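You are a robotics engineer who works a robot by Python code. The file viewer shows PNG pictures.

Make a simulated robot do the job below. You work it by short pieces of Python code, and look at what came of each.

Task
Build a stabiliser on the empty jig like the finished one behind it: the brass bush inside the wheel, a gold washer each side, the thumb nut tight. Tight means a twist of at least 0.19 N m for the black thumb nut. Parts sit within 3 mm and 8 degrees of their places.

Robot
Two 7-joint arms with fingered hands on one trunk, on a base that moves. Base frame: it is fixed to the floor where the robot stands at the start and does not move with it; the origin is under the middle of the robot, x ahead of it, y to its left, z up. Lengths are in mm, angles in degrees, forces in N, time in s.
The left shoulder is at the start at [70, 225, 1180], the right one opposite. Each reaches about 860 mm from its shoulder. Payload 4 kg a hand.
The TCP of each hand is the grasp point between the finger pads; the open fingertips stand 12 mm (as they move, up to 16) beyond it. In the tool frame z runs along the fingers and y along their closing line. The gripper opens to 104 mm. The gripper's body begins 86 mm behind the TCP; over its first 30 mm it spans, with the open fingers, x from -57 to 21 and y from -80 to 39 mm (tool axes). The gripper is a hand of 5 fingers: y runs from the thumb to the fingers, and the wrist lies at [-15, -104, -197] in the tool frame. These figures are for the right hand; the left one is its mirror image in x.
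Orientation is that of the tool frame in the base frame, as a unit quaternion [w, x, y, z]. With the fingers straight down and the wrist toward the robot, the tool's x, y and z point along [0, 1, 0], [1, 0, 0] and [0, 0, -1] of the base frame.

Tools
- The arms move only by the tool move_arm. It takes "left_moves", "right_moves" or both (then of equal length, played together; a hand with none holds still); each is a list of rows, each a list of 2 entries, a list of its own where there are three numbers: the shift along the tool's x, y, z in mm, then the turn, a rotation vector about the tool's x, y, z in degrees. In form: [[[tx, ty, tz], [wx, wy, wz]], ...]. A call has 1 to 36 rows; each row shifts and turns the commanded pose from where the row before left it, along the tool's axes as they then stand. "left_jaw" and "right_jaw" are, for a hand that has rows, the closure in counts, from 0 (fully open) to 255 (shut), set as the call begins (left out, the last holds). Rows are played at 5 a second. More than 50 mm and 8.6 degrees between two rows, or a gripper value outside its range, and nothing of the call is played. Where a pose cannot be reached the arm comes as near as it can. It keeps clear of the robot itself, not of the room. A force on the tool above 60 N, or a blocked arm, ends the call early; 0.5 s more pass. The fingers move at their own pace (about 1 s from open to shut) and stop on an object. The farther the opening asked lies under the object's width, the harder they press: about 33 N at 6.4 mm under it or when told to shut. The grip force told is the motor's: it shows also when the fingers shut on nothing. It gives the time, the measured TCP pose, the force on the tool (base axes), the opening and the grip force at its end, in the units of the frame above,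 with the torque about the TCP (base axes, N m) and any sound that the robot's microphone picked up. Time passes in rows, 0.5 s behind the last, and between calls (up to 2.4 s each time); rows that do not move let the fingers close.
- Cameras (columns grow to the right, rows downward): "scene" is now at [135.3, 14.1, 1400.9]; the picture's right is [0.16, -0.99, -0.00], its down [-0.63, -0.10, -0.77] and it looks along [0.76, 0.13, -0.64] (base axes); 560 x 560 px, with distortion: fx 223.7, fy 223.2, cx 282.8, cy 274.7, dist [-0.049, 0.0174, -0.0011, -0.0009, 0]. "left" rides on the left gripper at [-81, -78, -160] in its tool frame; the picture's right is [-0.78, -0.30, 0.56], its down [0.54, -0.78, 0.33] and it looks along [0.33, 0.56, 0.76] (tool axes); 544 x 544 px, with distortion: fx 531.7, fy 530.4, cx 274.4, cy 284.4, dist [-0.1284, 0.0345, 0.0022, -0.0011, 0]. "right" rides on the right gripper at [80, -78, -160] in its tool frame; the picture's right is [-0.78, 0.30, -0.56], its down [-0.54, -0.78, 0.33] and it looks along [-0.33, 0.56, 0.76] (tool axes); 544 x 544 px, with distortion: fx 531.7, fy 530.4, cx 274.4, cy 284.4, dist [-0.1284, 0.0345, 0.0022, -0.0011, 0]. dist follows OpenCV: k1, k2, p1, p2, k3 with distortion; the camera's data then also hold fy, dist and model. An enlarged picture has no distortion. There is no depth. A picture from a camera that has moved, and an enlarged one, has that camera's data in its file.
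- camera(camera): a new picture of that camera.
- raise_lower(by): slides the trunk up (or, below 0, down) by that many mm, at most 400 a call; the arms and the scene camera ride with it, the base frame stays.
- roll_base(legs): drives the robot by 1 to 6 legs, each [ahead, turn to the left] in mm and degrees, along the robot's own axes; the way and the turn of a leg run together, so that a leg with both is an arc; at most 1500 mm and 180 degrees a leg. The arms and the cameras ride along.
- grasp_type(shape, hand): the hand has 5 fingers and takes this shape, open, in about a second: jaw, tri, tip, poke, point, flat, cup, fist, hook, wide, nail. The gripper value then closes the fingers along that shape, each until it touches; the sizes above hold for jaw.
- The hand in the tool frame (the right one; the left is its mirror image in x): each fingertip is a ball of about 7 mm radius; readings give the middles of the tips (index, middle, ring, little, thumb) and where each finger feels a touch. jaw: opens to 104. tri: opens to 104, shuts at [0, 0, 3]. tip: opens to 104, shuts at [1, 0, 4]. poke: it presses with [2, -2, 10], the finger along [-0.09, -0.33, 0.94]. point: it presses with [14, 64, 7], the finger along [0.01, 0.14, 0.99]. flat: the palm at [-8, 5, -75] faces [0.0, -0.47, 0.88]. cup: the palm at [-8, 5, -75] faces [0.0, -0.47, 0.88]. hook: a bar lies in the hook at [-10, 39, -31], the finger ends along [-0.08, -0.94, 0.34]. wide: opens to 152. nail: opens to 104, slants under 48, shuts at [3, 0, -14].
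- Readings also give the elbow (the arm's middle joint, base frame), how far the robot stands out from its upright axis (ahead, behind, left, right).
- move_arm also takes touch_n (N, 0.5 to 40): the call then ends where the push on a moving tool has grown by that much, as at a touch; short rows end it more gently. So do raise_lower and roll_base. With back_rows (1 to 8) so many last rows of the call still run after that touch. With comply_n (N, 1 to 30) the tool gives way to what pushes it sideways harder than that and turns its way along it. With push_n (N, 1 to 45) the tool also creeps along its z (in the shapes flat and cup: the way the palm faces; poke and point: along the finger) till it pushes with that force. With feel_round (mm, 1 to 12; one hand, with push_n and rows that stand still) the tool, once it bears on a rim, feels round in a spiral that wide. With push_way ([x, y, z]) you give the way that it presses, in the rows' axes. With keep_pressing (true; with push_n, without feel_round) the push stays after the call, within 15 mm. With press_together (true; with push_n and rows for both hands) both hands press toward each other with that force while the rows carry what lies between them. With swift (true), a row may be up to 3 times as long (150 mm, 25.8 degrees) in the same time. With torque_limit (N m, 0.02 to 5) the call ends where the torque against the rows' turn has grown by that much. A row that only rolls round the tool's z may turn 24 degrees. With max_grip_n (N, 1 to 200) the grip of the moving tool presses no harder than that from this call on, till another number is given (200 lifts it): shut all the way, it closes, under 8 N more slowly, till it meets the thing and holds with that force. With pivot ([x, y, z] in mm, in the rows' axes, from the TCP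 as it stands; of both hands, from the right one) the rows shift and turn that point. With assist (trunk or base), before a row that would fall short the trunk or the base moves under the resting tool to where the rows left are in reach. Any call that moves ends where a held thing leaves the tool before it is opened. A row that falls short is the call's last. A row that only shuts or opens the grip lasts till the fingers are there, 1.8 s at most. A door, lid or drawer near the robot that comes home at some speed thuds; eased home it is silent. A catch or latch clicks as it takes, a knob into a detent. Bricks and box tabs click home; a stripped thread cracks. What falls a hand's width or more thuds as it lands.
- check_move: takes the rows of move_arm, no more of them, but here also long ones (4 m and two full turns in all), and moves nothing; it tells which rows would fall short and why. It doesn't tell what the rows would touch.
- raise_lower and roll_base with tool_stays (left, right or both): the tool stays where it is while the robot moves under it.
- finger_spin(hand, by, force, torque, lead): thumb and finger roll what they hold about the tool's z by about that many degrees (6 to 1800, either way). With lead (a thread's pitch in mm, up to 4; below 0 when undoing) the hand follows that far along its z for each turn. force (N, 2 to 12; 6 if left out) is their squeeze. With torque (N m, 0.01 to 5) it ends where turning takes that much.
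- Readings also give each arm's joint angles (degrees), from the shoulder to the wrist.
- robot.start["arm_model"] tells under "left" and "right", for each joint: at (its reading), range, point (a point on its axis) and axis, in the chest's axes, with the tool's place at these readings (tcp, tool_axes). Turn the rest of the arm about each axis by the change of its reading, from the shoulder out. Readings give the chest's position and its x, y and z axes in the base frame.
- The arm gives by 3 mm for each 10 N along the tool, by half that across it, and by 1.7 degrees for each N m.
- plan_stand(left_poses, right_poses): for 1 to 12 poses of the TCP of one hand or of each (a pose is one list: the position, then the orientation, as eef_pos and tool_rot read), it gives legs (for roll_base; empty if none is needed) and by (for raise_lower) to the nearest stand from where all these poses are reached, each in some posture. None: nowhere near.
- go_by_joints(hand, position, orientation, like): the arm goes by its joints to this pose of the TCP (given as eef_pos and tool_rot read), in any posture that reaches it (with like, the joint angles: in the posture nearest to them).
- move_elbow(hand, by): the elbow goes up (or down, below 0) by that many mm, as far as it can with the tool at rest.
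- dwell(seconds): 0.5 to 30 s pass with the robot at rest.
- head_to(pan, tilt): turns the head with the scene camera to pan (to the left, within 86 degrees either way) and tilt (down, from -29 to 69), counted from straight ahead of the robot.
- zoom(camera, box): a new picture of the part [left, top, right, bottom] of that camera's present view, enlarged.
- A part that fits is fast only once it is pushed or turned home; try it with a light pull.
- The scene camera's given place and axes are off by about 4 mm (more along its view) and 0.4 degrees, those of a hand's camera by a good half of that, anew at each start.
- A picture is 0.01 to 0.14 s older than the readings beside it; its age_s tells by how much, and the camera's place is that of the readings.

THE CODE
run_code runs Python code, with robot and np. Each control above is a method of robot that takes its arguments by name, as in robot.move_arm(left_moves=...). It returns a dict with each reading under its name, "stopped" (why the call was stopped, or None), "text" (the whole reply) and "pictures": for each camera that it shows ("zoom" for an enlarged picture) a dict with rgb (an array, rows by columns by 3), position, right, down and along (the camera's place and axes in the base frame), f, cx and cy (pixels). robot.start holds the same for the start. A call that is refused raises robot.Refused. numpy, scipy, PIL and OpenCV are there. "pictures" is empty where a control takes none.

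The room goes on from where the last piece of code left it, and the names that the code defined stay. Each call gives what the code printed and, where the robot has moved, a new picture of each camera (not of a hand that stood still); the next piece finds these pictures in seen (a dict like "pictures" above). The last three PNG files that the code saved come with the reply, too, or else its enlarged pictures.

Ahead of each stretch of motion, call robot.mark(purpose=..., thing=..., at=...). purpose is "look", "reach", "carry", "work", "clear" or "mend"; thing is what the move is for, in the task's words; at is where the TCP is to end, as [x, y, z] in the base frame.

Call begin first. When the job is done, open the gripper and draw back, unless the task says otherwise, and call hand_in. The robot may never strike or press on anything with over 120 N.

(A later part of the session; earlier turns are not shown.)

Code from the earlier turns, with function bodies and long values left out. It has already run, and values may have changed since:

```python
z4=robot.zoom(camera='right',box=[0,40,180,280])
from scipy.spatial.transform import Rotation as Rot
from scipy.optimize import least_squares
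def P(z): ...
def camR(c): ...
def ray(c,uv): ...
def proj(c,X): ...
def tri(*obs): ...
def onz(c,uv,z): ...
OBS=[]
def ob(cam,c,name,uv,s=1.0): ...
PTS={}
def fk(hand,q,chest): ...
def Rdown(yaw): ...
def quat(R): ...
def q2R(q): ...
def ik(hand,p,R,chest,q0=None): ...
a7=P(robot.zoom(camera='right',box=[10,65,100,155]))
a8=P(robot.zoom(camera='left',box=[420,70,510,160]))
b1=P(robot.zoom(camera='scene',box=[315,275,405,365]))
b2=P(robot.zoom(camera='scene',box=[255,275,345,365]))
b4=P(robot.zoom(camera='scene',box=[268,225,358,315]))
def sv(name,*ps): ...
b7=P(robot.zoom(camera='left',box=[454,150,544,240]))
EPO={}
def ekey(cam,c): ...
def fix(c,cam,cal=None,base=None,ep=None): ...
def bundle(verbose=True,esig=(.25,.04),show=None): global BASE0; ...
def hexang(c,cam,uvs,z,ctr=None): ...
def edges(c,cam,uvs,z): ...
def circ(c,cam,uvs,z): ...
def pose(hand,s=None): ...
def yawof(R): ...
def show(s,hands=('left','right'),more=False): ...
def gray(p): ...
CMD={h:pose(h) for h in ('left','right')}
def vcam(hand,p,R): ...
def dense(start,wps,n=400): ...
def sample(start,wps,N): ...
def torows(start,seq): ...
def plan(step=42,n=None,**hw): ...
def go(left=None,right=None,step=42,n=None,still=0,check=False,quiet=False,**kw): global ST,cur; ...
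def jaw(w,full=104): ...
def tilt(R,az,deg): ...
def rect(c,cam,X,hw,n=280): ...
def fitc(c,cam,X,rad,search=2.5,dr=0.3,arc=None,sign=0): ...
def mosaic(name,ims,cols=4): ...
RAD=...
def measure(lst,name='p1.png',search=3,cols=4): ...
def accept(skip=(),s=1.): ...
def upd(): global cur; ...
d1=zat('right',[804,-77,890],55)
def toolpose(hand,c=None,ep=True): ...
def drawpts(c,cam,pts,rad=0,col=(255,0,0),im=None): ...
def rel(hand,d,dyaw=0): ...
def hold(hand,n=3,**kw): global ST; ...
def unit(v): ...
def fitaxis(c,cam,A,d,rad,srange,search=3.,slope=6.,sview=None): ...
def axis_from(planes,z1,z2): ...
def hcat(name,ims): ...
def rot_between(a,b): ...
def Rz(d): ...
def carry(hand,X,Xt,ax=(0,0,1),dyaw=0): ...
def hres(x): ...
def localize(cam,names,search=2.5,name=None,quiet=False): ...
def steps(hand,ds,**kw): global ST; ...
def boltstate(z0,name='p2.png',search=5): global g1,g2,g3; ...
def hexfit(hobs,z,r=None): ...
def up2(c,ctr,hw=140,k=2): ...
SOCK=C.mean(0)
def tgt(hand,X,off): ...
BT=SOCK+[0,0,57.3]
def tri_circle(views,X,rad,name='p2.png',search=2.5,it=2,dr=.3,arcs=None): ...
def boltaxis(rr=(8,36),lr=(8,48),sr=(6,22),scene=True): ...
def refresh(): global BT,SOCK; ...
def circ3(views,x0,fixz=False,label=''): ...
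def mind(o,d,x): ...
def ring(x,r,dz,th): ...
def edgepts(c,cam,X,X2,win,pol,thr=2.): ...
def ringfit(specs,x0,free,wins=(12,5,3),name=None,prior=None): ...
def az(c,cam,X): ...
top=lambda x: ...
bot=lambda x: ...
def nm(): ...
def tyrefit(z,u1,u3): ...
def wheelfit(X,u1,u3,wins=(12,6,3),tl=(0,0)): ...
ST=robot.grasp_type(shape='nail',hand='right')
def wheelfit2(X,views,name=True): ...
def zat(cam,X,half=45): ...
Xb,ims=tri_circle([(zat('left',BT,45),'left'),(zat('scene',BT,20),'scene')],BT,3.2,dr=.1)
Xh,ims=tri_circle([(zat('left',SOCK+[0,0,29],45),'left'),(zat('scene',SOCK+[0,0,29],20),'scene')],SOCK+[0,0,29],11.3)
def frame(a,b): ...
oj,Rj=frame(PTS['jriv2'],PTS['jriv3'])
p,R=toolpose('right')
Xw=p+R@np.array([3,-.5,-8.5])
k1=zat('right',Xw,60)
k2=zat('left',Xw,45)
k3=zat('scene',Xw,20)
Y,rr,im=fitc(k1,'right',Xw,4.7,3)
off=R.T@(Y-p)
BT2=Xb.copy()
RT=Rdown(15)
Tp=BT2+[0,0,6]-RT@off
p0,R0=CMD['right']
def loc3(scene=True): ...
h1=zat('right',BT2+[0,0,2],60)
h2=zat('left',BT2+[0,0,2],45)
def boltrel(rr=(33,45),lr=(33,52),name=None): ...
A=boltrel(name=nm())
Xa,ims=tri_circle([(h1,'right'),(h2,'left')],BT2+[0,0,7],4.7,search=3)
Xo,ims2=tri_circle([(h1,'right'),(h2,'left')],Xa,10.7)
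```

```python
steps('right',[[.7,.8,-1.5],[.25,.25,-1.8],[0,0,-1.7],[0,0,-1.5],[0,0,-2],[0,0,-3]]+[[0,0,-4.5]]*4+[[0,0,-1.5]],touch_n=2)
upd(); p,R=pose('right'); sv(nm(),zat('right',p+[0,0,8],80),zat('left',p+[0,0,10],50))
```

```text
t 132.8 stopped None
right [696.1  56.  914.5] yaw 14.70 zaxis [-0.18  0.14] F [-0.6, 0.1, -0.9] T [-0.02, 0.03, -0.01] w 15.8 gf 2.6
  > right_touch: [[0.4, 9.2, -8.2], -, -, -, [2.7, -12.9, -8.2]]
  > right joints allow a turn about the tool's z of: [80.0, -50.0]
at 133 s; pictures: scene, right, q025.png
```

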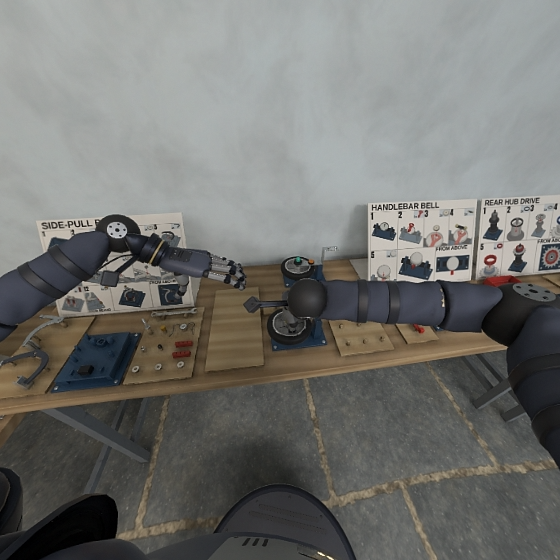

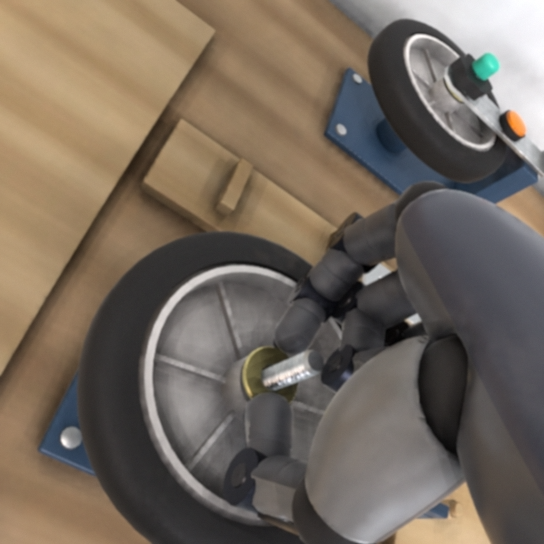

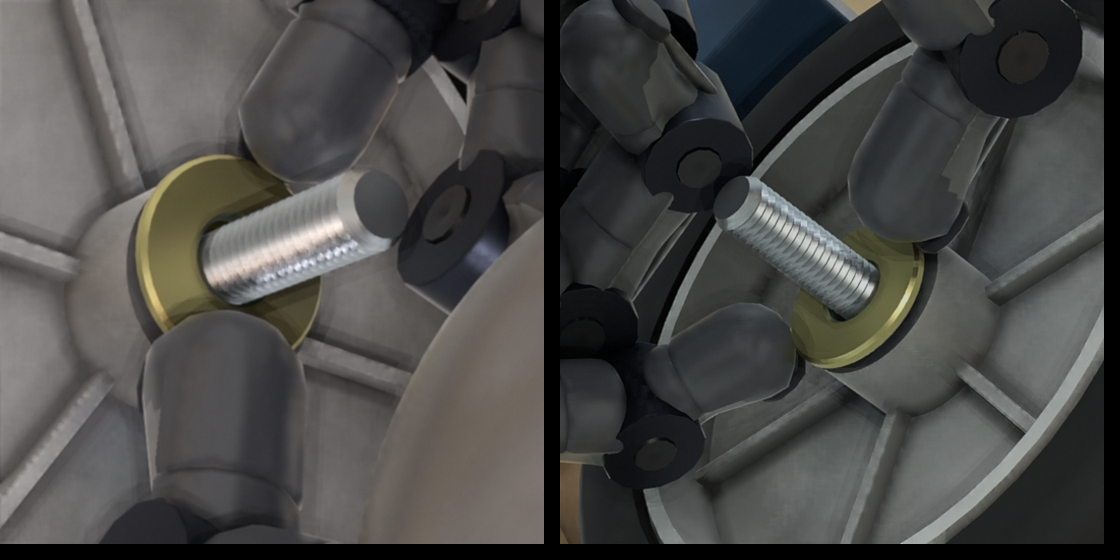

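```python
cs={'FL':((250,28),(125,64),(418,376)),'FR':((364,88),(225,58),(516,369)),'NR':((354,122),(234,87),(530,398)),'NL':((238,67),(137,94),(433,404))}
BRB=PTS['brb'].copy(); e=unit(np.append((PTS['brs']-BRB)[:2],0)); RB=np.array([e,np.cross([0,0,1],e),[0,0,1]]).T; print(BRB,np.degrees(np.arctan2(e[1],e[0])))
for k,(a,b,c) in cs.items():
    X,er=tri((fix(z4,'right'),a),(fix(b1,'scene'),b),(fix(b4,'scene'),c)); print(k,X,RB.T@(X-BRB),er)
print('foot',RB.T@(onz(fix(d1,'right'),(412,41),860.3)-BRB), RB.T@(onz(fix(a7,'right'),(371,224),860.3)-BRB))
for uv in [(128,381),(132,436),(180,471),(246,466),(544,163),(498,0)]: print(RB.T@(onz(fix(b7,'left'),uv,860.3)-BRB))
# the post's slot
for n,ua,ub in (('slot near-left floor',(722,247),(143,222)),):
    pass
g=zat('left',SOCK+Rj@np.array([75,0,33.]),45); sv(nm(),a8,g,b2)
```

```text
[834.2   10.93 860.59] -74.3535639279563
FL [868.28 -70.02 917.53] [87.14 10.99 56.94] [0.17 0.42 0.25]
FR [ 878.91 -121.24  920.42] [139.33   7.4   59.82] [0.01 1.02 1.03]
NR [ 861.18 -126.46  916.82] [139.58 -11.07  56.22] [0.2  0.22 0.2 ]
NL [846.62 -76.6  917.23] [ 87.63 -11.64  56.64] [0.95 0.77 1.01]
foot [ 89.58 -12.16  -0.29] [ 89.86 -11.69  -0.29]
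[-7.55 12.27 -0.29]
[-13.9    5.15  -0.29]
[-13.99  -4.76  -0.29]
[ -7.86 -11.89  -0.29]
[ 51.35 -11.55  -0.29]
[68.62 12.57 -0.29]
at 133 s; pictures: q026.png
```

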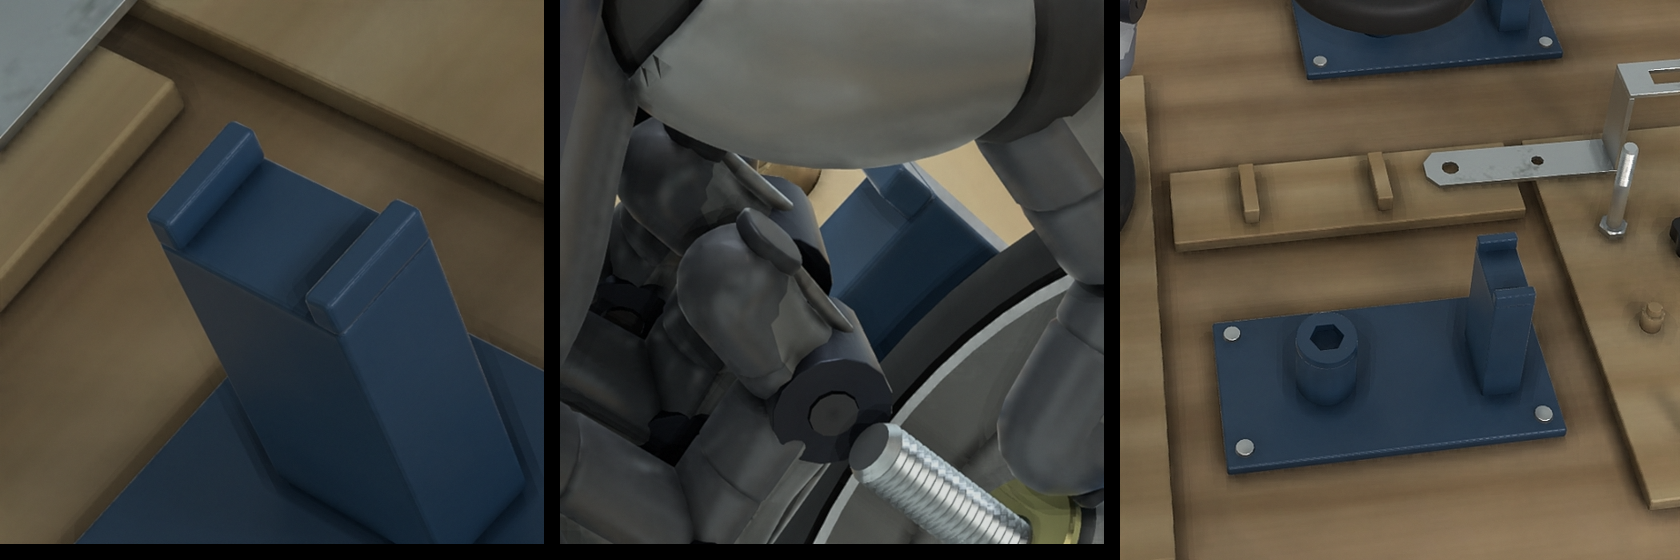

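```python
for uv in [(163,244),(341,336),(178,250),(263,160),(430,238)]: print(Rj.T@(onz(fix(a8,'left'),uv,SOCK[2]+31.5)-SOCK))
p0,R0=CMD['right']
robot.mark(purpose='clear',thing='gold washer',at=[695,55,950])
steps('right',[[0,0,0],[0,0,0.5],[0,0,3]],right_jaw=jaw(32))
G=BRB+RB@np.array([97.5,0.2,55.7]); YB=np.degrees(np.arctan2(e[1],e[0]))+90; print(G,YB)
robot.mark(purpose='reach',thing='bracket',at=(G+[0,0,3]).tolist())
p0,R0=CMD['right']
go(right=[(p0+[0,0,28],R0),(p0+[22,-20,52],R0),(G+[-22,18,52],Rdown(YB)),(G+[0,0,36],Rdown(YB))],step=42)
ST=robot.grasp_type(shape='tri',hand='right'); show(ST,('right',),True)
upd(); sv(nm(),zat('left',SOCK+[0,0,35],50),zat('scene',SOCK+[0,0,35],18))
```

```text
[70.41 17.63 31.5 ]
[ 70.59 -17.09  31.5 ]
[70.65 14.78 31.5 ]
[87.59 14.3  31.5 ]
[ 87.95 -16.93  31.5 ]
t 134.7 stopped None
right [696.5  55.6 916.6] yaw 14.70 zaxis [-0.11  0.23] F [0.3, -0.9, 0.0] T [-0.02, 0.03, 0.0] w 32.1 gf 0.1
  > right joints allow a turn about the tool's z of: [80.0, -50.0]
[860.69 -82.9  916.29] 15.646436072043699
t 137.0 stopped None
right [859.1 -85.5 951.1] yaw 15.21 zaxis [-0.25  0.05] F [-0.4, -0.6, -0.6] T [0.01, -0.01, -0.02] w 32.1 gf 0.1
  > right joints allow a turn about the tool's z of: [100.0, -20.0]
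t 137.9 stopped None
right [858.9 -85.6 951.1] yaw 15.21 zaxis [-0.09  0.07] F [0.0, -0.5, -0.7] T [-0.02, 0.0, 0.0] w 95.2 gf 0.0
  tips [[7.7, 57.1, 3.4], [-8.8, 54.1, 5.1], [-24.9, -7.3, -55.9], [-37.2, -7.4, -62.3], [1.0, -58.6, 1.8]] q [88.8, 26.1, -93.4, 76.8, -114.5, 56.9, -136.4] elbow [550.9, -353.2, 1170.5]
at 139 s; pictures: scene, right, q027.png
```

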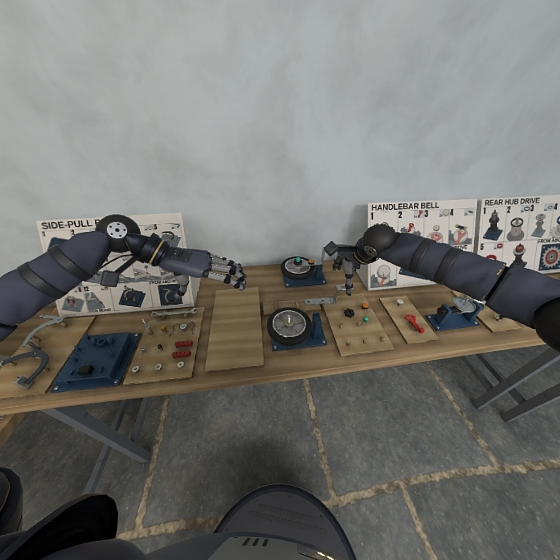

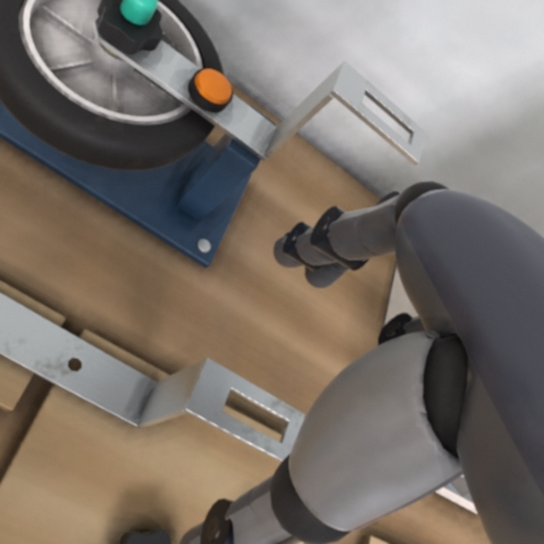

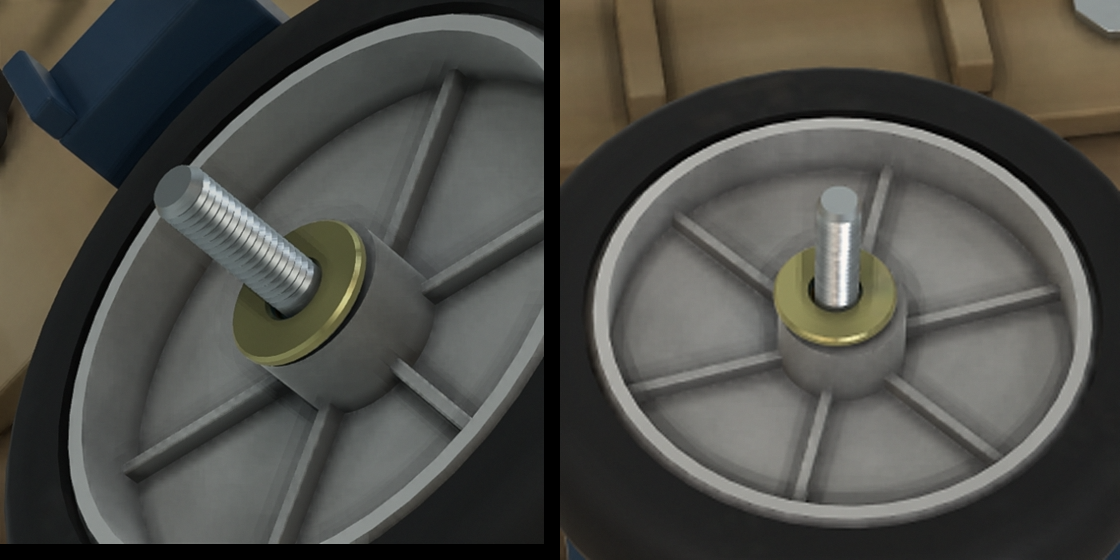

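```python
localize('right',['brs','mriv2']); p,R=toolpose('right'); print(p,yawof(R))
k1=zat('right',G,85); localize('left',['jriv1','jriv2','brb','nut']); localize('scene',['jriv2','jriv3','brb','brs'])
def brk(o,Rb,pts): return o+np.array(pts,float)@Rb.T
TAB=[(87.5,12,57),(87.5,-12,57),(140,-12,57),(140,12,57),(90,-12,0),(87.5,12,0)]
sv(nm(),drawpts(k1,'right',brk(BRB,RB,TAB)),drawpts(zat('scene',G-[0,0,20],25),'scene',brk(BRB,RB,TAB)),drawpts(zat('left',G-[0,0,20],60),'left',brk(BRB,RB,TAB)))
```

```text
right epoch [ 0.55  0.41  0.    0.03 -0.03 -0.01] res px {'brs': 0.6, 'mriv2': 1.4}
[860.12 -85.64 950.95] 15.749824150413874
left epoch [-0.82 -0.06 -0.07  0.04  0.14  0.05] res px {'jriv1': 0.5, 'jriv2': 1.3, 'brb': 1.1, 'nut': 1.8}
scene epoch [-0.04 -0.12  0.11 -0.01  0.01 -0.01] res px {'jriv2': 0.6, 'jriv3': 0.4, 'brb': 0.4, 'brs': 0.4}
at 147 s; pictures: q028.png
```

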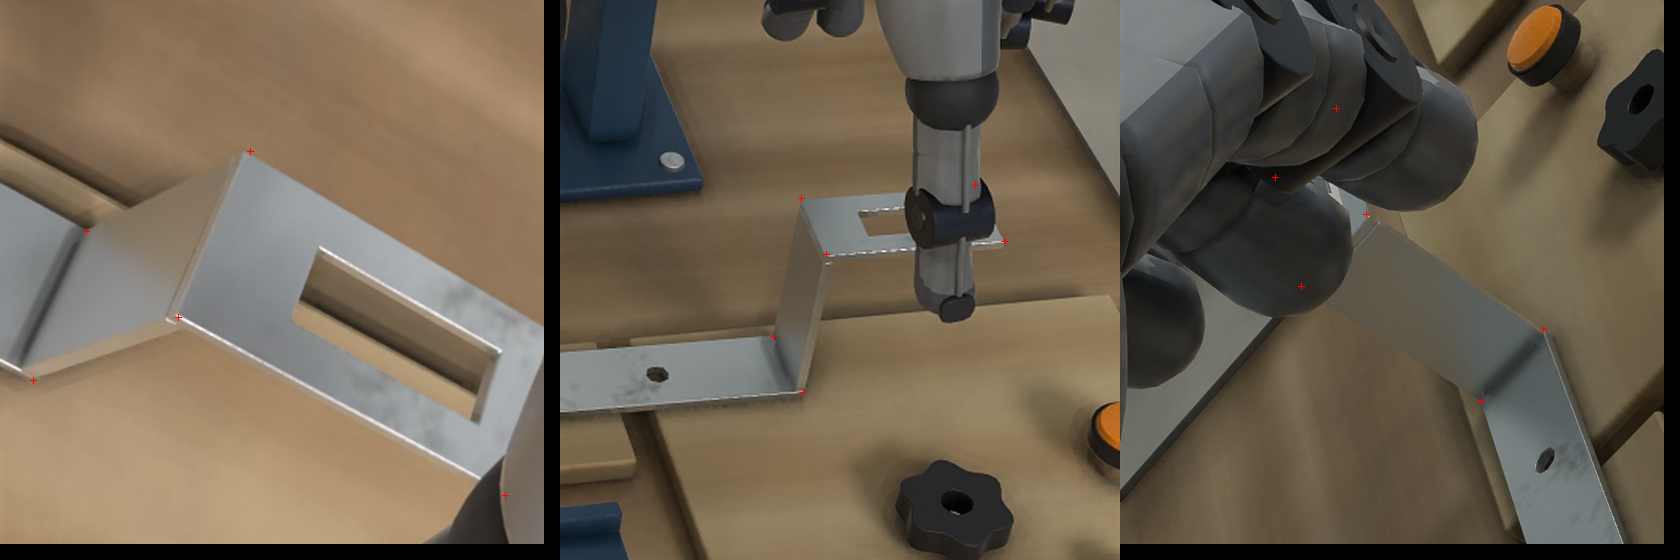

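```python
G=BRB+RB@np.array([99.5,0.1,55.7]); d=tgt('right',G,(0.3,0.5,3.0)); print(d)
go(right=[rel('right',[d[0],d[1],-14]),rel('right',d)],n=4,right_jaw=jaw(38)); print(ST['right_fingertips'])
upd(); localize('right',['brs','mriv2']); p,R=toolpose('right'); print('tab in tool',R.T@(G-p))
```

```text
[  0.61   0.37 -31.65]
t 149.9 stopped None
right [861.6 -84.8 919.5] yaw 15.69 zaxis [-0.18  0.14] F [-0.5, -1.2, 0.0] T [-0.01, -0.01, -0.02] w 41.7 gf 4.9
  > right joints allow a turn about the tool's z of: [90.0, -20.0]
[[9.2, 26.7, 3.8], [-8.4, 27.0, 4.7], [-24.9, -7.3, -55.9], [-37.2, -7.4, -62.3], [-0.4, -29.1, 2.9]]
right epoch [ 0.99  1.    0.51  0.06 -0.04 -0.02] res px {'brs': 1.0, 'mriv2': 2.5}
tab in tool [ 0.66 -0.33  3.15]
at 150 s; pictures: scene, right, 715_zoom.png, 716_zoom.png
```

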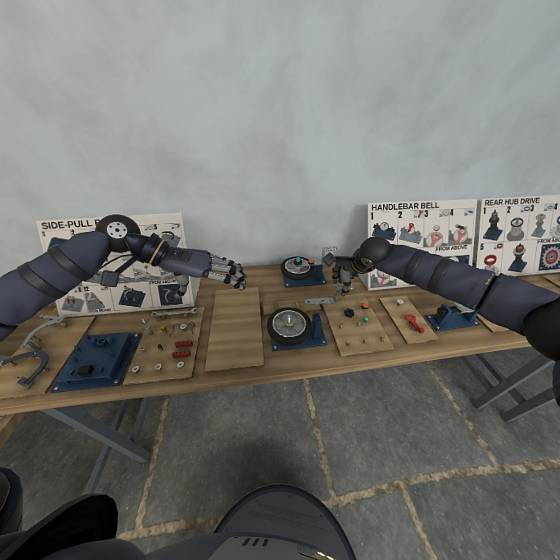

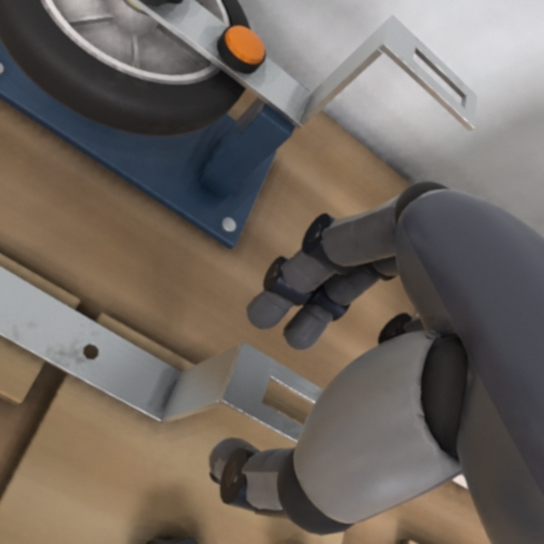

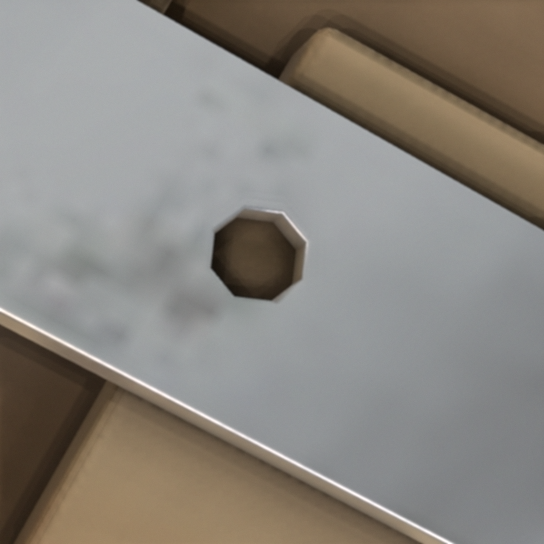

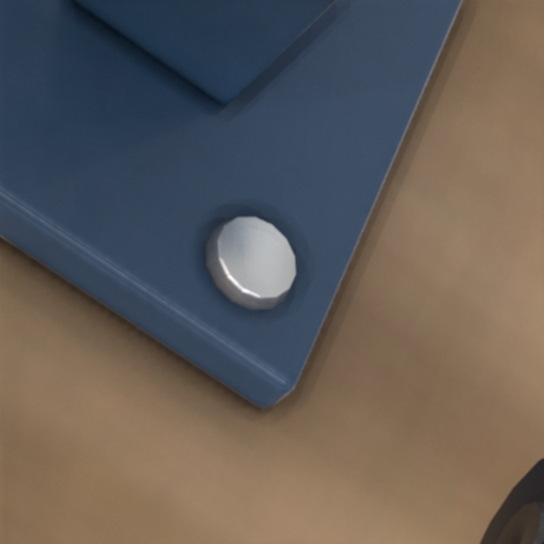

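```python
hold('right',1,right_jaw=255,max_grip_n=18); print(ST['right_fingertips'])
robot.mark(purpose='carry',thing='bracket',at=[721,-38,982])
steps('right',[[0,0,5],[0,0,10],[0,0,10],[0,0,0]]); print(ST['right_fingertips'])
upd(); localize('left',['jriv1','jriv2','nut']); localize('scene',['jriv2','jriv3','mriv1']); localize('right',['mriv2'])
o=BRB+[0,0,25]
k1=zat('right',o+RB@np.array([70,0,20.]),130); k2=zat('left',o+RB@np.array([35,0,5.]),65); k3=zat('scene',o+RB@np.array([60,0,20.]),32)
PB=[(0,0,0),(48.2,0,0)]+TAB
sv(nm(),drawpts(k1,'right',brk(o,RB,PB)),drawpts(k2,'left',brk(o,RB,PB)),drawpts(k3,'scene',brk(o,RB,PB)))
```

```text
t 151.2 stopped None
right [861.9 -84.4 919.6] yaw 15.69 zaxis [-0.18  0.14] F [0.0, -0.6, 0.1] T [-0.04, -0.01, 0.01] w 18.6 gf 18.2
  > left_mean force: [-0.17, 0.1, 0.06]
  > right_mean force: [0.09, 0.1, 0.28]
  > right_touch: [[8.7, 10.0, 3.3], [-9.2, 11.2, 2.8], -, -, [-0.6, -14.8, 2.8]]
  > right joints allow a turn about the tool's z of: [90.0, -20.0]
[[9.3, 14.0, 3.8], [-9.0, 14.8, 3.6], [-24.5, -7.1, -55.8], [-36.1, -8.6, -63.3], [-0.5, -18.8, 3.2]]
t 152.5 stopped stopped in row 4 (right hand): the held thing left the tool; the commanded pose is now the measured one
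right [860.8 -84.8 946.8] yaw 15.69 zaxis [-0.02  0.16] F [-0.5, 0.5, 0.5] T [0.0, 0.03, 0.0] w 0.0 gf 7.9
  > right joints allow a turn about the tool's z of: [100.0, -20.0]
  > stopped in row 4 (right hand): the held thing left the tool; the commanded pose is now the measured one
[[9.8, 5.6, 4.2], [-7.3, 8.4, 4.8], [-25.6, -6.9, -55.9], [-37.1, -7.7, -61.3], [0.1, -6.7, 2.2]]
left epoch [-1.02  0.02  0.09  0.04  0.14  0.04] res px {'jriv1': 0.3, 'jriv2': 0.8, 'nut': 2.3}
scene epoch [-0.04 -0.17  0.12 -0.01  0.   -0.  ] res px {'jriv2': 0.5, 'jriv3': 0.3, 'mriv1': 0.6}
right epoch [ 0.22 -0.15  0.02 -0.01 -0.01 -0.  ] res px {'mriv2': 0.2}
at 153 s; pictures: scene, right, q029.png
```

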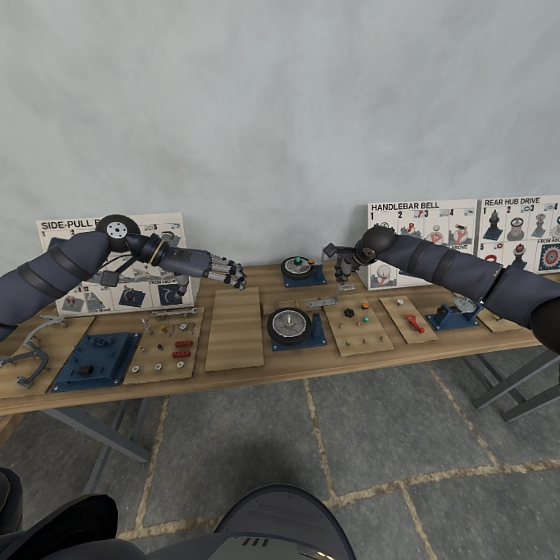

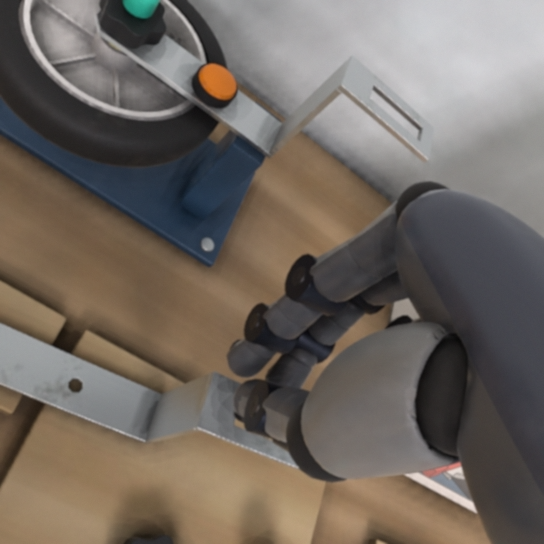

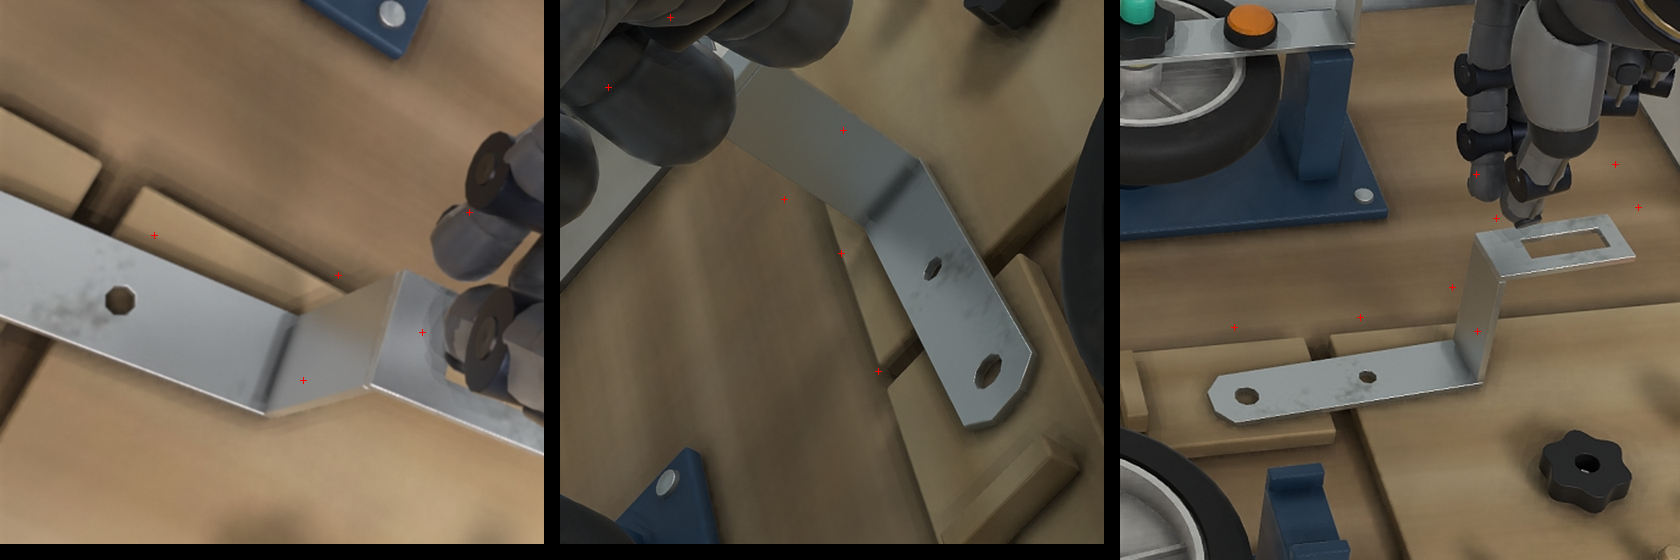

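```python
CMD['right']=(toolpose('right')[0],CMD['right'][1])
Xg,_=tri((fix(k2,'left'),(428,370)),(fix(k3,'scene'),(127,396))); Xs,_=tri((fix(k2,'left'),(373,268)),(fix(k3,'scene'),(247,377)),(fix(k1,'right'),(120,300)))
Xg,i1=tri_circle([(zat('left',Xg,45),'left'),(zat('scene',Xg,20),'scene')],Xg,4.5); Xs,i2=tri_circle([(zat('left',Xs,45),'left'),(zat('scene',Xs,20),'scene'),(zat('right',Xs,45),'right')],Xs,3.25)
OBS[:]=OBS
PTS['brb0'],PTS['brs0']=PTS['brb'].copy(),PTS['brs'].copy()
BRB=Xg.copy(); e=unit(np.append((Xs-Xg)[:2],0)); RB=np.array([e,np.cross([0,0,1],e),[0,0,1]]).T; YB=np.degrees(np.arctan2(e[1],e[0])); print(YB,np.linalg.norm(Xs-Xg))
sv(nm(),drawpts(k1,'right',brk(BRB,RB,PB)),drawpts(k2,'left',brk(BRB,RB,PB)),drawpts(k3,'scene',brk(BRB,RB,PB)))
def Rlong(Rb,th,lean=0):
    y=Rb[:,0]; z=np.cos(np.radians(th))*Rb[:,1]-np.sin(np.radians(th))*Rb[:,2]; R=np.array([np.cross(y,z),y,z]).T
    return Rot.from_rotvec(-Rb[:,1]*np.radians(lean)).as_matrix()@R
for th in (90,75,60,50):
    for n,o,Rb in (('pick',BRB,RB),('over',SOCK+[0,0,66],Rj),('place',SOCK+[0,0,34],Rj)):
        q,er,el=ik('right',o+Rb@np.array([114,0,56.]),Rlong(Rb,th,5),np.array([178,0,1180.]),ST['right_joint angles']); print(th,n,q.round(),round(er,1),el.round())
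```

```text
circle [823.19   3.39 860.75] miss [0.14 0.14] r 4.51
circle [840.66 -41.45 860.71] miss [0.17 0.17 0.01] r 3.23
-68.71903762231005 48.122277852153395
90 pick [  90.   -3. -111.   44. -112.   94.  -64.] 0.0 [ 577. -192. 1175.]
90 over [ 115.   -1. -121.   80.  -82.  100.  -36.] 0.0 [ 550. -200. 1311.]
90 place [ 111.   -1. -121.   80.  -86.  100.  -34.] 0.0 [ 559. -200. 1288.]
75 pick [  94.    7. -114.   65. -118.   87.  -43.] 0.0 [ 577. -245. 1193.]
75 over [ 117.    3. -120.   94.  -92.   95.  -19.] 0.0 [ 547. -223. 1322.]
75 place [ 113.    2. -121.   94.  -96.   95.  -17.] 0.0 [ 557. -221. 1298.]
60 pick [  94.   12. -117.   79. -130.   83.  -24.] 0.0 [ 574. -279. 1195.]
60 over [ 118.    4. -121.  105. -104.   93.   -2.] 0.0 [ 545. -234. 1324.]
60 place [ 113.    4. -123.  104. -108.   93.    1.] 0.0 [ 556. -230. 1300.]
50 pick [  94.   15. -119.   85. -139.   81.  -12.] 0.0 [ 571. -292. 1192.]
50 over [ 117.    4. -124.  110. -113.   94.   10.] 0.0 [ 546. -233. 1322.]
50 place [ 113.    3. -125.  109. -116.   94.   12.] 0.0 [ 557. -228. 1297.]
at 153 s; pictures: q030.png
```

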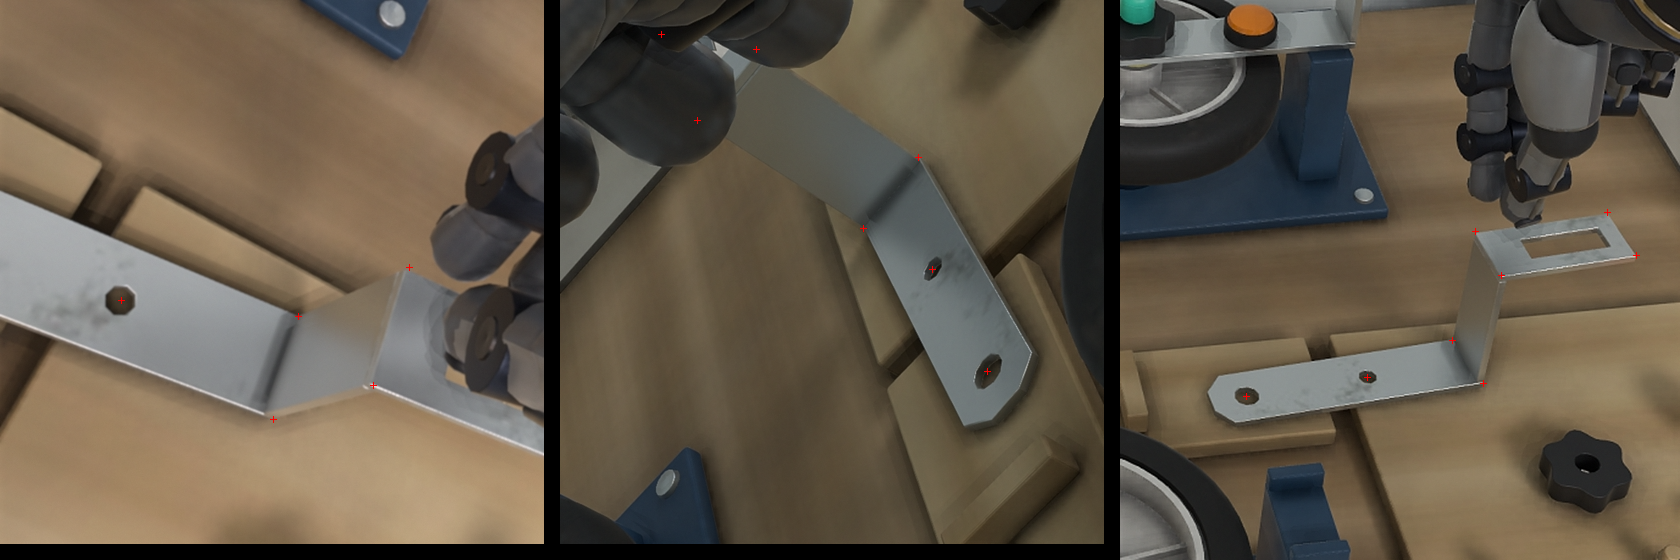

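```python
RG=Rlong(RB,80,3.7); print('y axis',RG[:,1],'z axis',RG[:,2])
G=BRB+RB@np.array([113.7,0,52.6]); TG=G-RG@np.array([0.3,0.3,3.0]); print(TG)
RP=Rlong(Rj,80,3.7); TP=SOCK+[0,0,34]+Rj@RB.T@(TG-BRB)
go(right=[(TG+[0,0,34],Rdown(-20)),(TG+[0,0,28],RG),(TG,RG),(TG+[0,0,95],RG),(TP+[0,0,40],RP),(TP,RP)],check=True)
```

```text
y axis [ 0.36 -0.93  0.06] z axis [ 0.18  0.   -0.98]
[ 863.52 -102.4   916.23]
30 rows every row is in reach
right fingertips at the last pose, as now bent (base frame): [[735.0, -52.0, 978.0], [719.0, -59.0, 975.0], [688.0, -50.0, 1030.0], [676.0, -53.0, 1034.0], [723.0, -43.0, 976.0]]
at 153 s; pictures: scene
```

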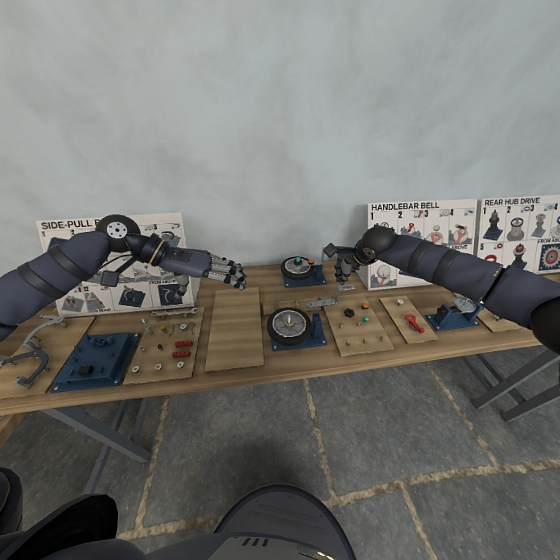

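```python
robot.mark(purpose='mend',thing='bracket',at=TG.tolist())
ST=robot.grasp_type(shape='tip',hand='right')
go(right=[(TG+[0,3,32],Rdown(-25)),(TG+[0,0,22],RG)],right_jaw=jaw(66),still=1); show(ST,('right',),True)
upd(); localize('left',['jriv1','jriv2','nut']); localize('scene',['jriv2','jriv3','mriv1']); p,R=toolpose('right'); print(p-TG)
tips=p+np.array(ST['right_fingertips'])@R.T
k1=zat('right',G+[0,0,8],140); k3=zat('scene',G+[0,0,0],25)
sv(nm(),drawpts(k1,'right',tips[[0,4]],7,(0,255,0),drawpts(k1,'right',brk(BRB,RB,PB))),drawpts(k3,'scene',tips[[0,4]],7,(0,255,0),drawpts(k3,'scene',brk(BRB,RB,PB))))
```

```text
t 156.9 stopped None
right [ 862.8 -101.4  938.3] yaw -69.02 zaxis [10.66  0.15] F [0.2, 0.2, -0.5] T [-0.01, -0.02, 0.01] w 69.0 gf 0.1
  > right joints allow a turn about the tool's z of: [40.0, -110.0]
t 156.9 stopped None
right [ 862.8 -101.4  938.3] yaw -69.02 zaxis [10.66  0.15] F [0.2, 0.2, -0.5] T [-0.01, -0.02, 0.01] w 69.0 gf 0.1
  tips [[0.2, 39.8, 3.8], [-8.5, -3.5, -47.2], [-24.4, -6.4, -54.9], [-36.2, -9.2, -62.3], [0.3, -41.3, 2.9]] q [86.9, 6.9, -95.3, 60.4, -129.1, 98.3, -55.2] elbow [576.9, -248.8, 1156.2]
  > right joints allow a turn about the tool's z of: [40.0, -110.0]
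left epoch [-1.02 -0.21  0.09  0.02  0.12  0.04] res px {'jriv1': 0.2, 'jriv2': 1.2, 'nut': 2.2}
scene epoch [ 0.02 -0.13  0.08 -0.01 -0.    0.  ] res px {'jriv2': 0.4, 'jriv3': 0.1, 'mriv1': 0.4}
[-0.35 -2.13 20.69]
at 157 s; pictures: scene, right, q031.png
```

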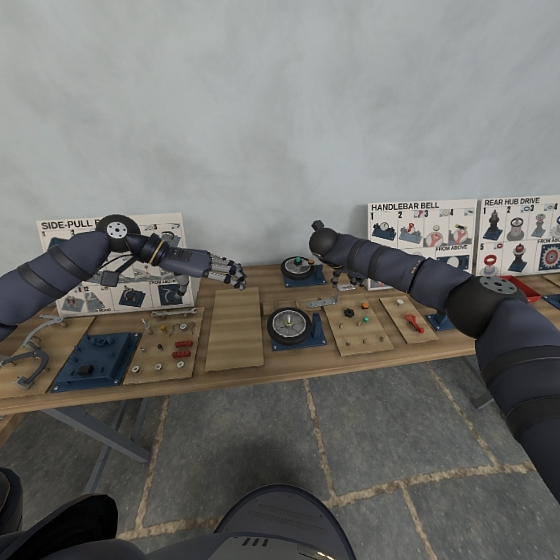

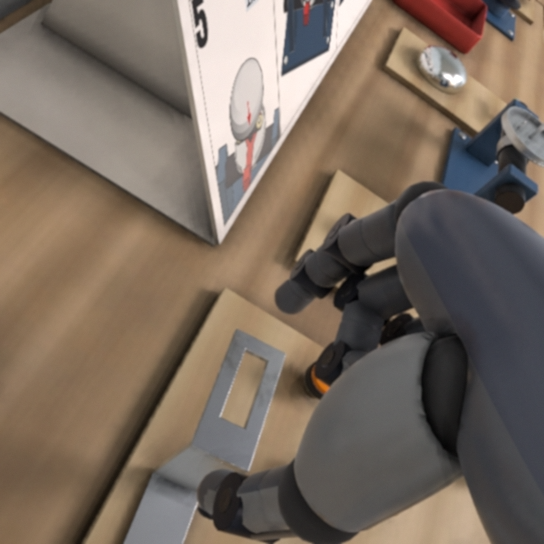

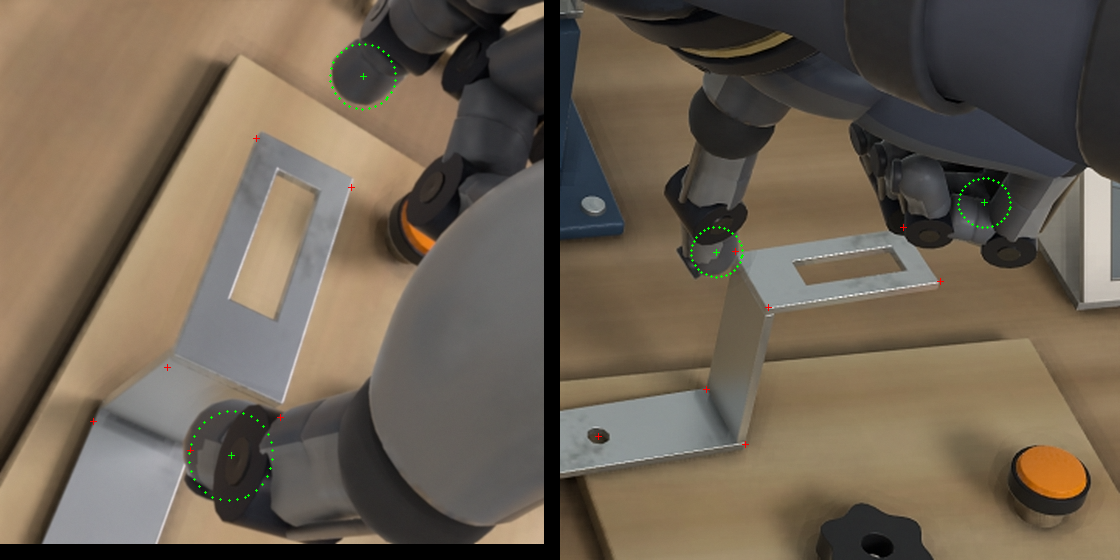

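```python
def locpts(cam,c,Xs,uvs,sig=(1.2,.08),sg=1.5):
    k=ekey(cam,c)
    f=lambda e:np.concatenate([((np.atleast_2d(proj(fix(c,cam,None,None,e),Xs))-np.array(uvs))/sg).ravel(),e/np.repeat(sig,3)])
    s=least_squares(f,np.zeros(6)); EPO[k]=s.x; print('epoch',s.x,'res',(s.fun[:-6]*sg).round(1))
for uv in ((208,308),(380,282),(183,253)): print(RB.T@(onz(fix(k3,'scene'),uv,BRB[2]+56.7)-BRB))
TC=np.array([(139.6,11.8,56.7),(139.6,-11.8,56.7),(87.4,11.8,56.7),(87.4,-11.8,56.7)])
locpts('right',k1,brk(BRB,RB,TC),[(260,133),(353,180),(175,353),(284,401)])
p,R=toolpose('right'); print(p-TG)
G=BRB+RB@np.array([113.5,0,52.4]); d=tgt('right',G,(0.3,0.3,3.2)); print(d)
go(right=[rel('right',[d[0],d[1],-9]),rel('right',d)],n=4,still=1)
upd(); localize('scene',['jriv2','jriv3','mriv1']); p,R=toolpose('right'); tips=p+np.array(ST['right_fingertips'])@R.T
k1=zat('right',G,140); k3=zat('scene',G+[0,0,0],25)
sv(nm(),drawpts(k1,'right',tips[[0,4]],7,(0,255,0),drawpts(k1,'right',brk(BRB,RB,TC))),drawpts(k3,'scene',tips[[0,4]],7,(0,255,0),drawpts(k3,'scene',brk(BRB,RB,TC))))
```

```text
[ 87.33 -12.2   56.7 ]
[140.13 -12.16  56.7 ]
[89.49 11.03 56.7 ]
epoch [-0.83  1.71 -2.72  0.02  0.01 -0.  ] res [ 0.8 -1.4 -0.1 -1.4 -0.6  0.7 -0.3  2.2]
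[-1.09  1.04 21.57]
[  0.99  -0.85 -21.58]
t 157.9 stopped None
right [ 864.2 -101.6  918.3] yaw -68.79 zaxis [10.54  0.15] F [-0.5, 0.3, -1.0] T [-0.02, 0.03, 0.01] w 69.0 gf 0.1
  > right joints allow a turn about the tool's z of: [30.0, -100.0]
scene epoch [-0.05 -0.14  0.09 -0.01  0.   -0.  ] res px {'jriv2': 0.4, 'jriv3': 0.2, 'mriv1': 0.4}
at 158 s; pictures: scene, right, q032.png
```

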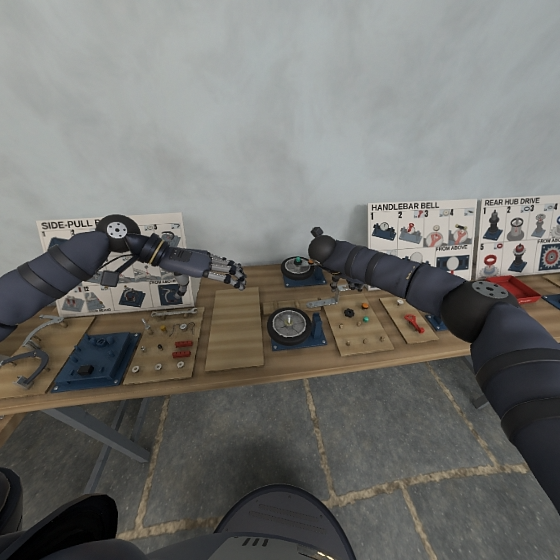

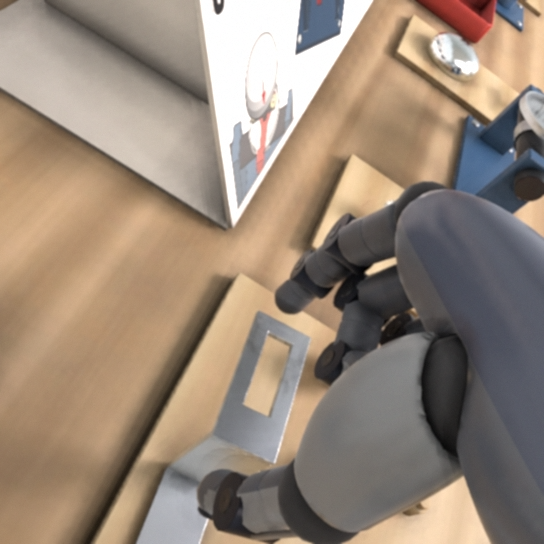

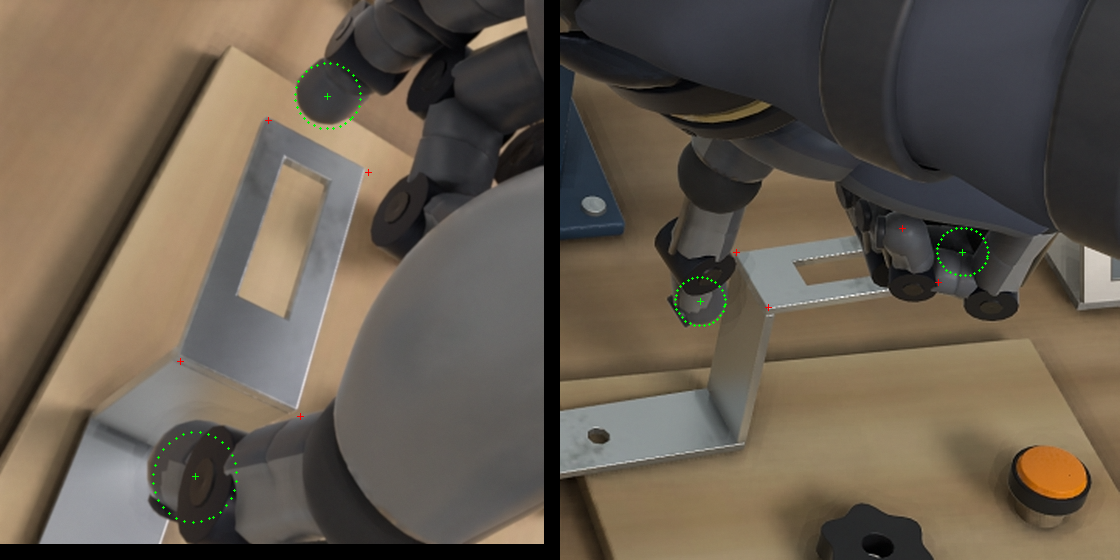

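```python
locpts('right',k1,brk(BRB,RB,TC),[(267,117),(365,170),(181,356),(297,410)])
p,R=toolpose('right'); tips=p+np.array(ST['right_fingertips'])@R.T
print('tips in bracket frame',(tips[[0,4]]-BRB)@RB)
print('thumb by two views',RB.T@(tri((fix(k1,'right'),(192,470)),(fix(k3,'scene'),(140,300)))[0]-BRB))
print('closed (approx)',(p+np.array([[.5,31,3.8],[.2,-31,2.9]])@R.T-BRB)@RB)
```

```text
epoch [ 0.26  0.46 -1.24  0.01 -0.01 -0.  ] res [ 0.   0.4  0.8 -0.6 -1.7 -0.4  1.1  0.7]
tips in bracket frame [[152.9    0.61  55.24]
 [ 71.91   0.65  50.93]]
thumb by two views [72.97  1.22 50.16]
closed (approx) [[144.11   0.92  54.73]
 [ 82.19   0.54  51.57]]
at 158 s; pictures: none, as the robot has not moved
```

```python
d=RB@np.array([0.3,-0.6,-1.5]); steps('right',[d,[0,0,0]])
hold('right',1,right_jaw=255,max_grip_n=12); print(ST['right_fingertips'])
robot.mark(purpose='carry',thing='bracket',at=TP.tolist())
steps('right',[[0,0,2],[0,0,2],[0,0,2],[0,0,0],[0,0,0]]); print(ST['right_fingertips'])
def brpose(o,Rb,name=True,search=4):
    Xg,i1=tri_circle([(zat('left',o,45),'left'),(zat('scene',o,20),'scene')],o,4.5,search=search)
    s0=o+Rb@np.array([48.15,0,0]); Xs,i2=tri_circle([(zat('left',s0,45),'left'),(zat('scene',s0,20),'scene')],s0,3.25,search=search)
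    d=Xs-Xg; print('yaw %.2f pitch %.2f len %.2f'%(np.degrees(np.arctan2(d[1],d[0])),np.degrees(np.arcsin(d[2]/np.linalg.norm(d))),np.linalg.norm(d)))
    if name: mosaic(nm(),i1+i2)
    return Xg,Xs
upd(); localize('left',['jriv1','jriv2','nut']); localize('scene',['jriv2','jriv3','mriv1'])
Xg,Xs=brpose(BRB+[0,0,4],RB); print(Xg-BRB)
sv(nm(),zat('right',G,140),zat('scene',BRB+RB@np.array([60,0,20.]),32))
```

```text
t 158.4 stopped None
right [ 863.8 -101.4  916.5] yaw -68.78 zaxis [10.63  0.28] F [0.1, -0.1, 0.0] T [0.0, -0.01, -0.01] w 69.0 gf 0.0
  > right joints allow a turn about the tool's z of: [30.0, -100.0]
t 160.1 stopped None
right [ 863.5 -100.9  916.9] yaw -68.76 zaxis [10.48  0.48] F [0.0, 0.6, -0.3] T [0.17, 0.07, 0.0] w 45.2 gf 11.2
  > left_mean force: [-0.16, -0.18, -0.05]
  > right_mean force: [-0.07, -0.01, 0.05]
  > right_touch: [[1.3, 25.3, 0.2], -, -, -, [-0.5, -27.5, 3.6]]
  > right joints allow a turn about the tool's z of: [30.0, -100.0]
[[0.5, 27.7, 4.0], [-8.4, -4.2, -51.4], [-24.5, -7.6, -58.9], [-35.6, -7.7, -66.6], [-0.3, -33.4, 2.8]]
t 161.3 stopped None
right [ 865.  -104.9  921.3] yaw -68.76 zaxis [10.48  0.48] F [0.0, 0.4, 0.3] T [0.14, 0.06, 0.01] w 39.5 gf 12.0
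  > left_mean force: [-0.17, -0.48, 0.06]
  > right_mean force: [0.1, 0.29, 0.55]
  > right_touch: [[1.4, 27.0, -11.0], -, -, -, [-0.2, -25.0, 1.9]]
  > right joints allow a turn about the tool's z of: [30.0, -100.0]
[[1.1, 22.8, 2.9], [-8.8, -2.9, -58.3], [-25.1, -5.2, -65.0], [-37.6, -6.2, -70.0], [-0.2, -31.3, 3.4]]
left epoch [-0.96 -0.04  0.06  0.03  0.13  0.04] res px {'jriv1': 0.3, 'jriv2': 1.0, 'nut': 2.1}
scene epoch [-0.07 -0.12  0.09 -0.01  0.01 -0.  ] res px {'jriv2': 0.4, 'jriv3': 0.2, 'mriv1': 0.5}
circle [818.94   5.06 869.52] miss [0.25 0.25] r 4.94
circle [838.56 -43.99 866.85] miss [0.17 0.17] r 2.84
yaw -68.20 pitch -2.90 len 52.90
[-4.25  1.67  8.77]
at 161 s; pictures: scene, right, q033.png, q034.png
```

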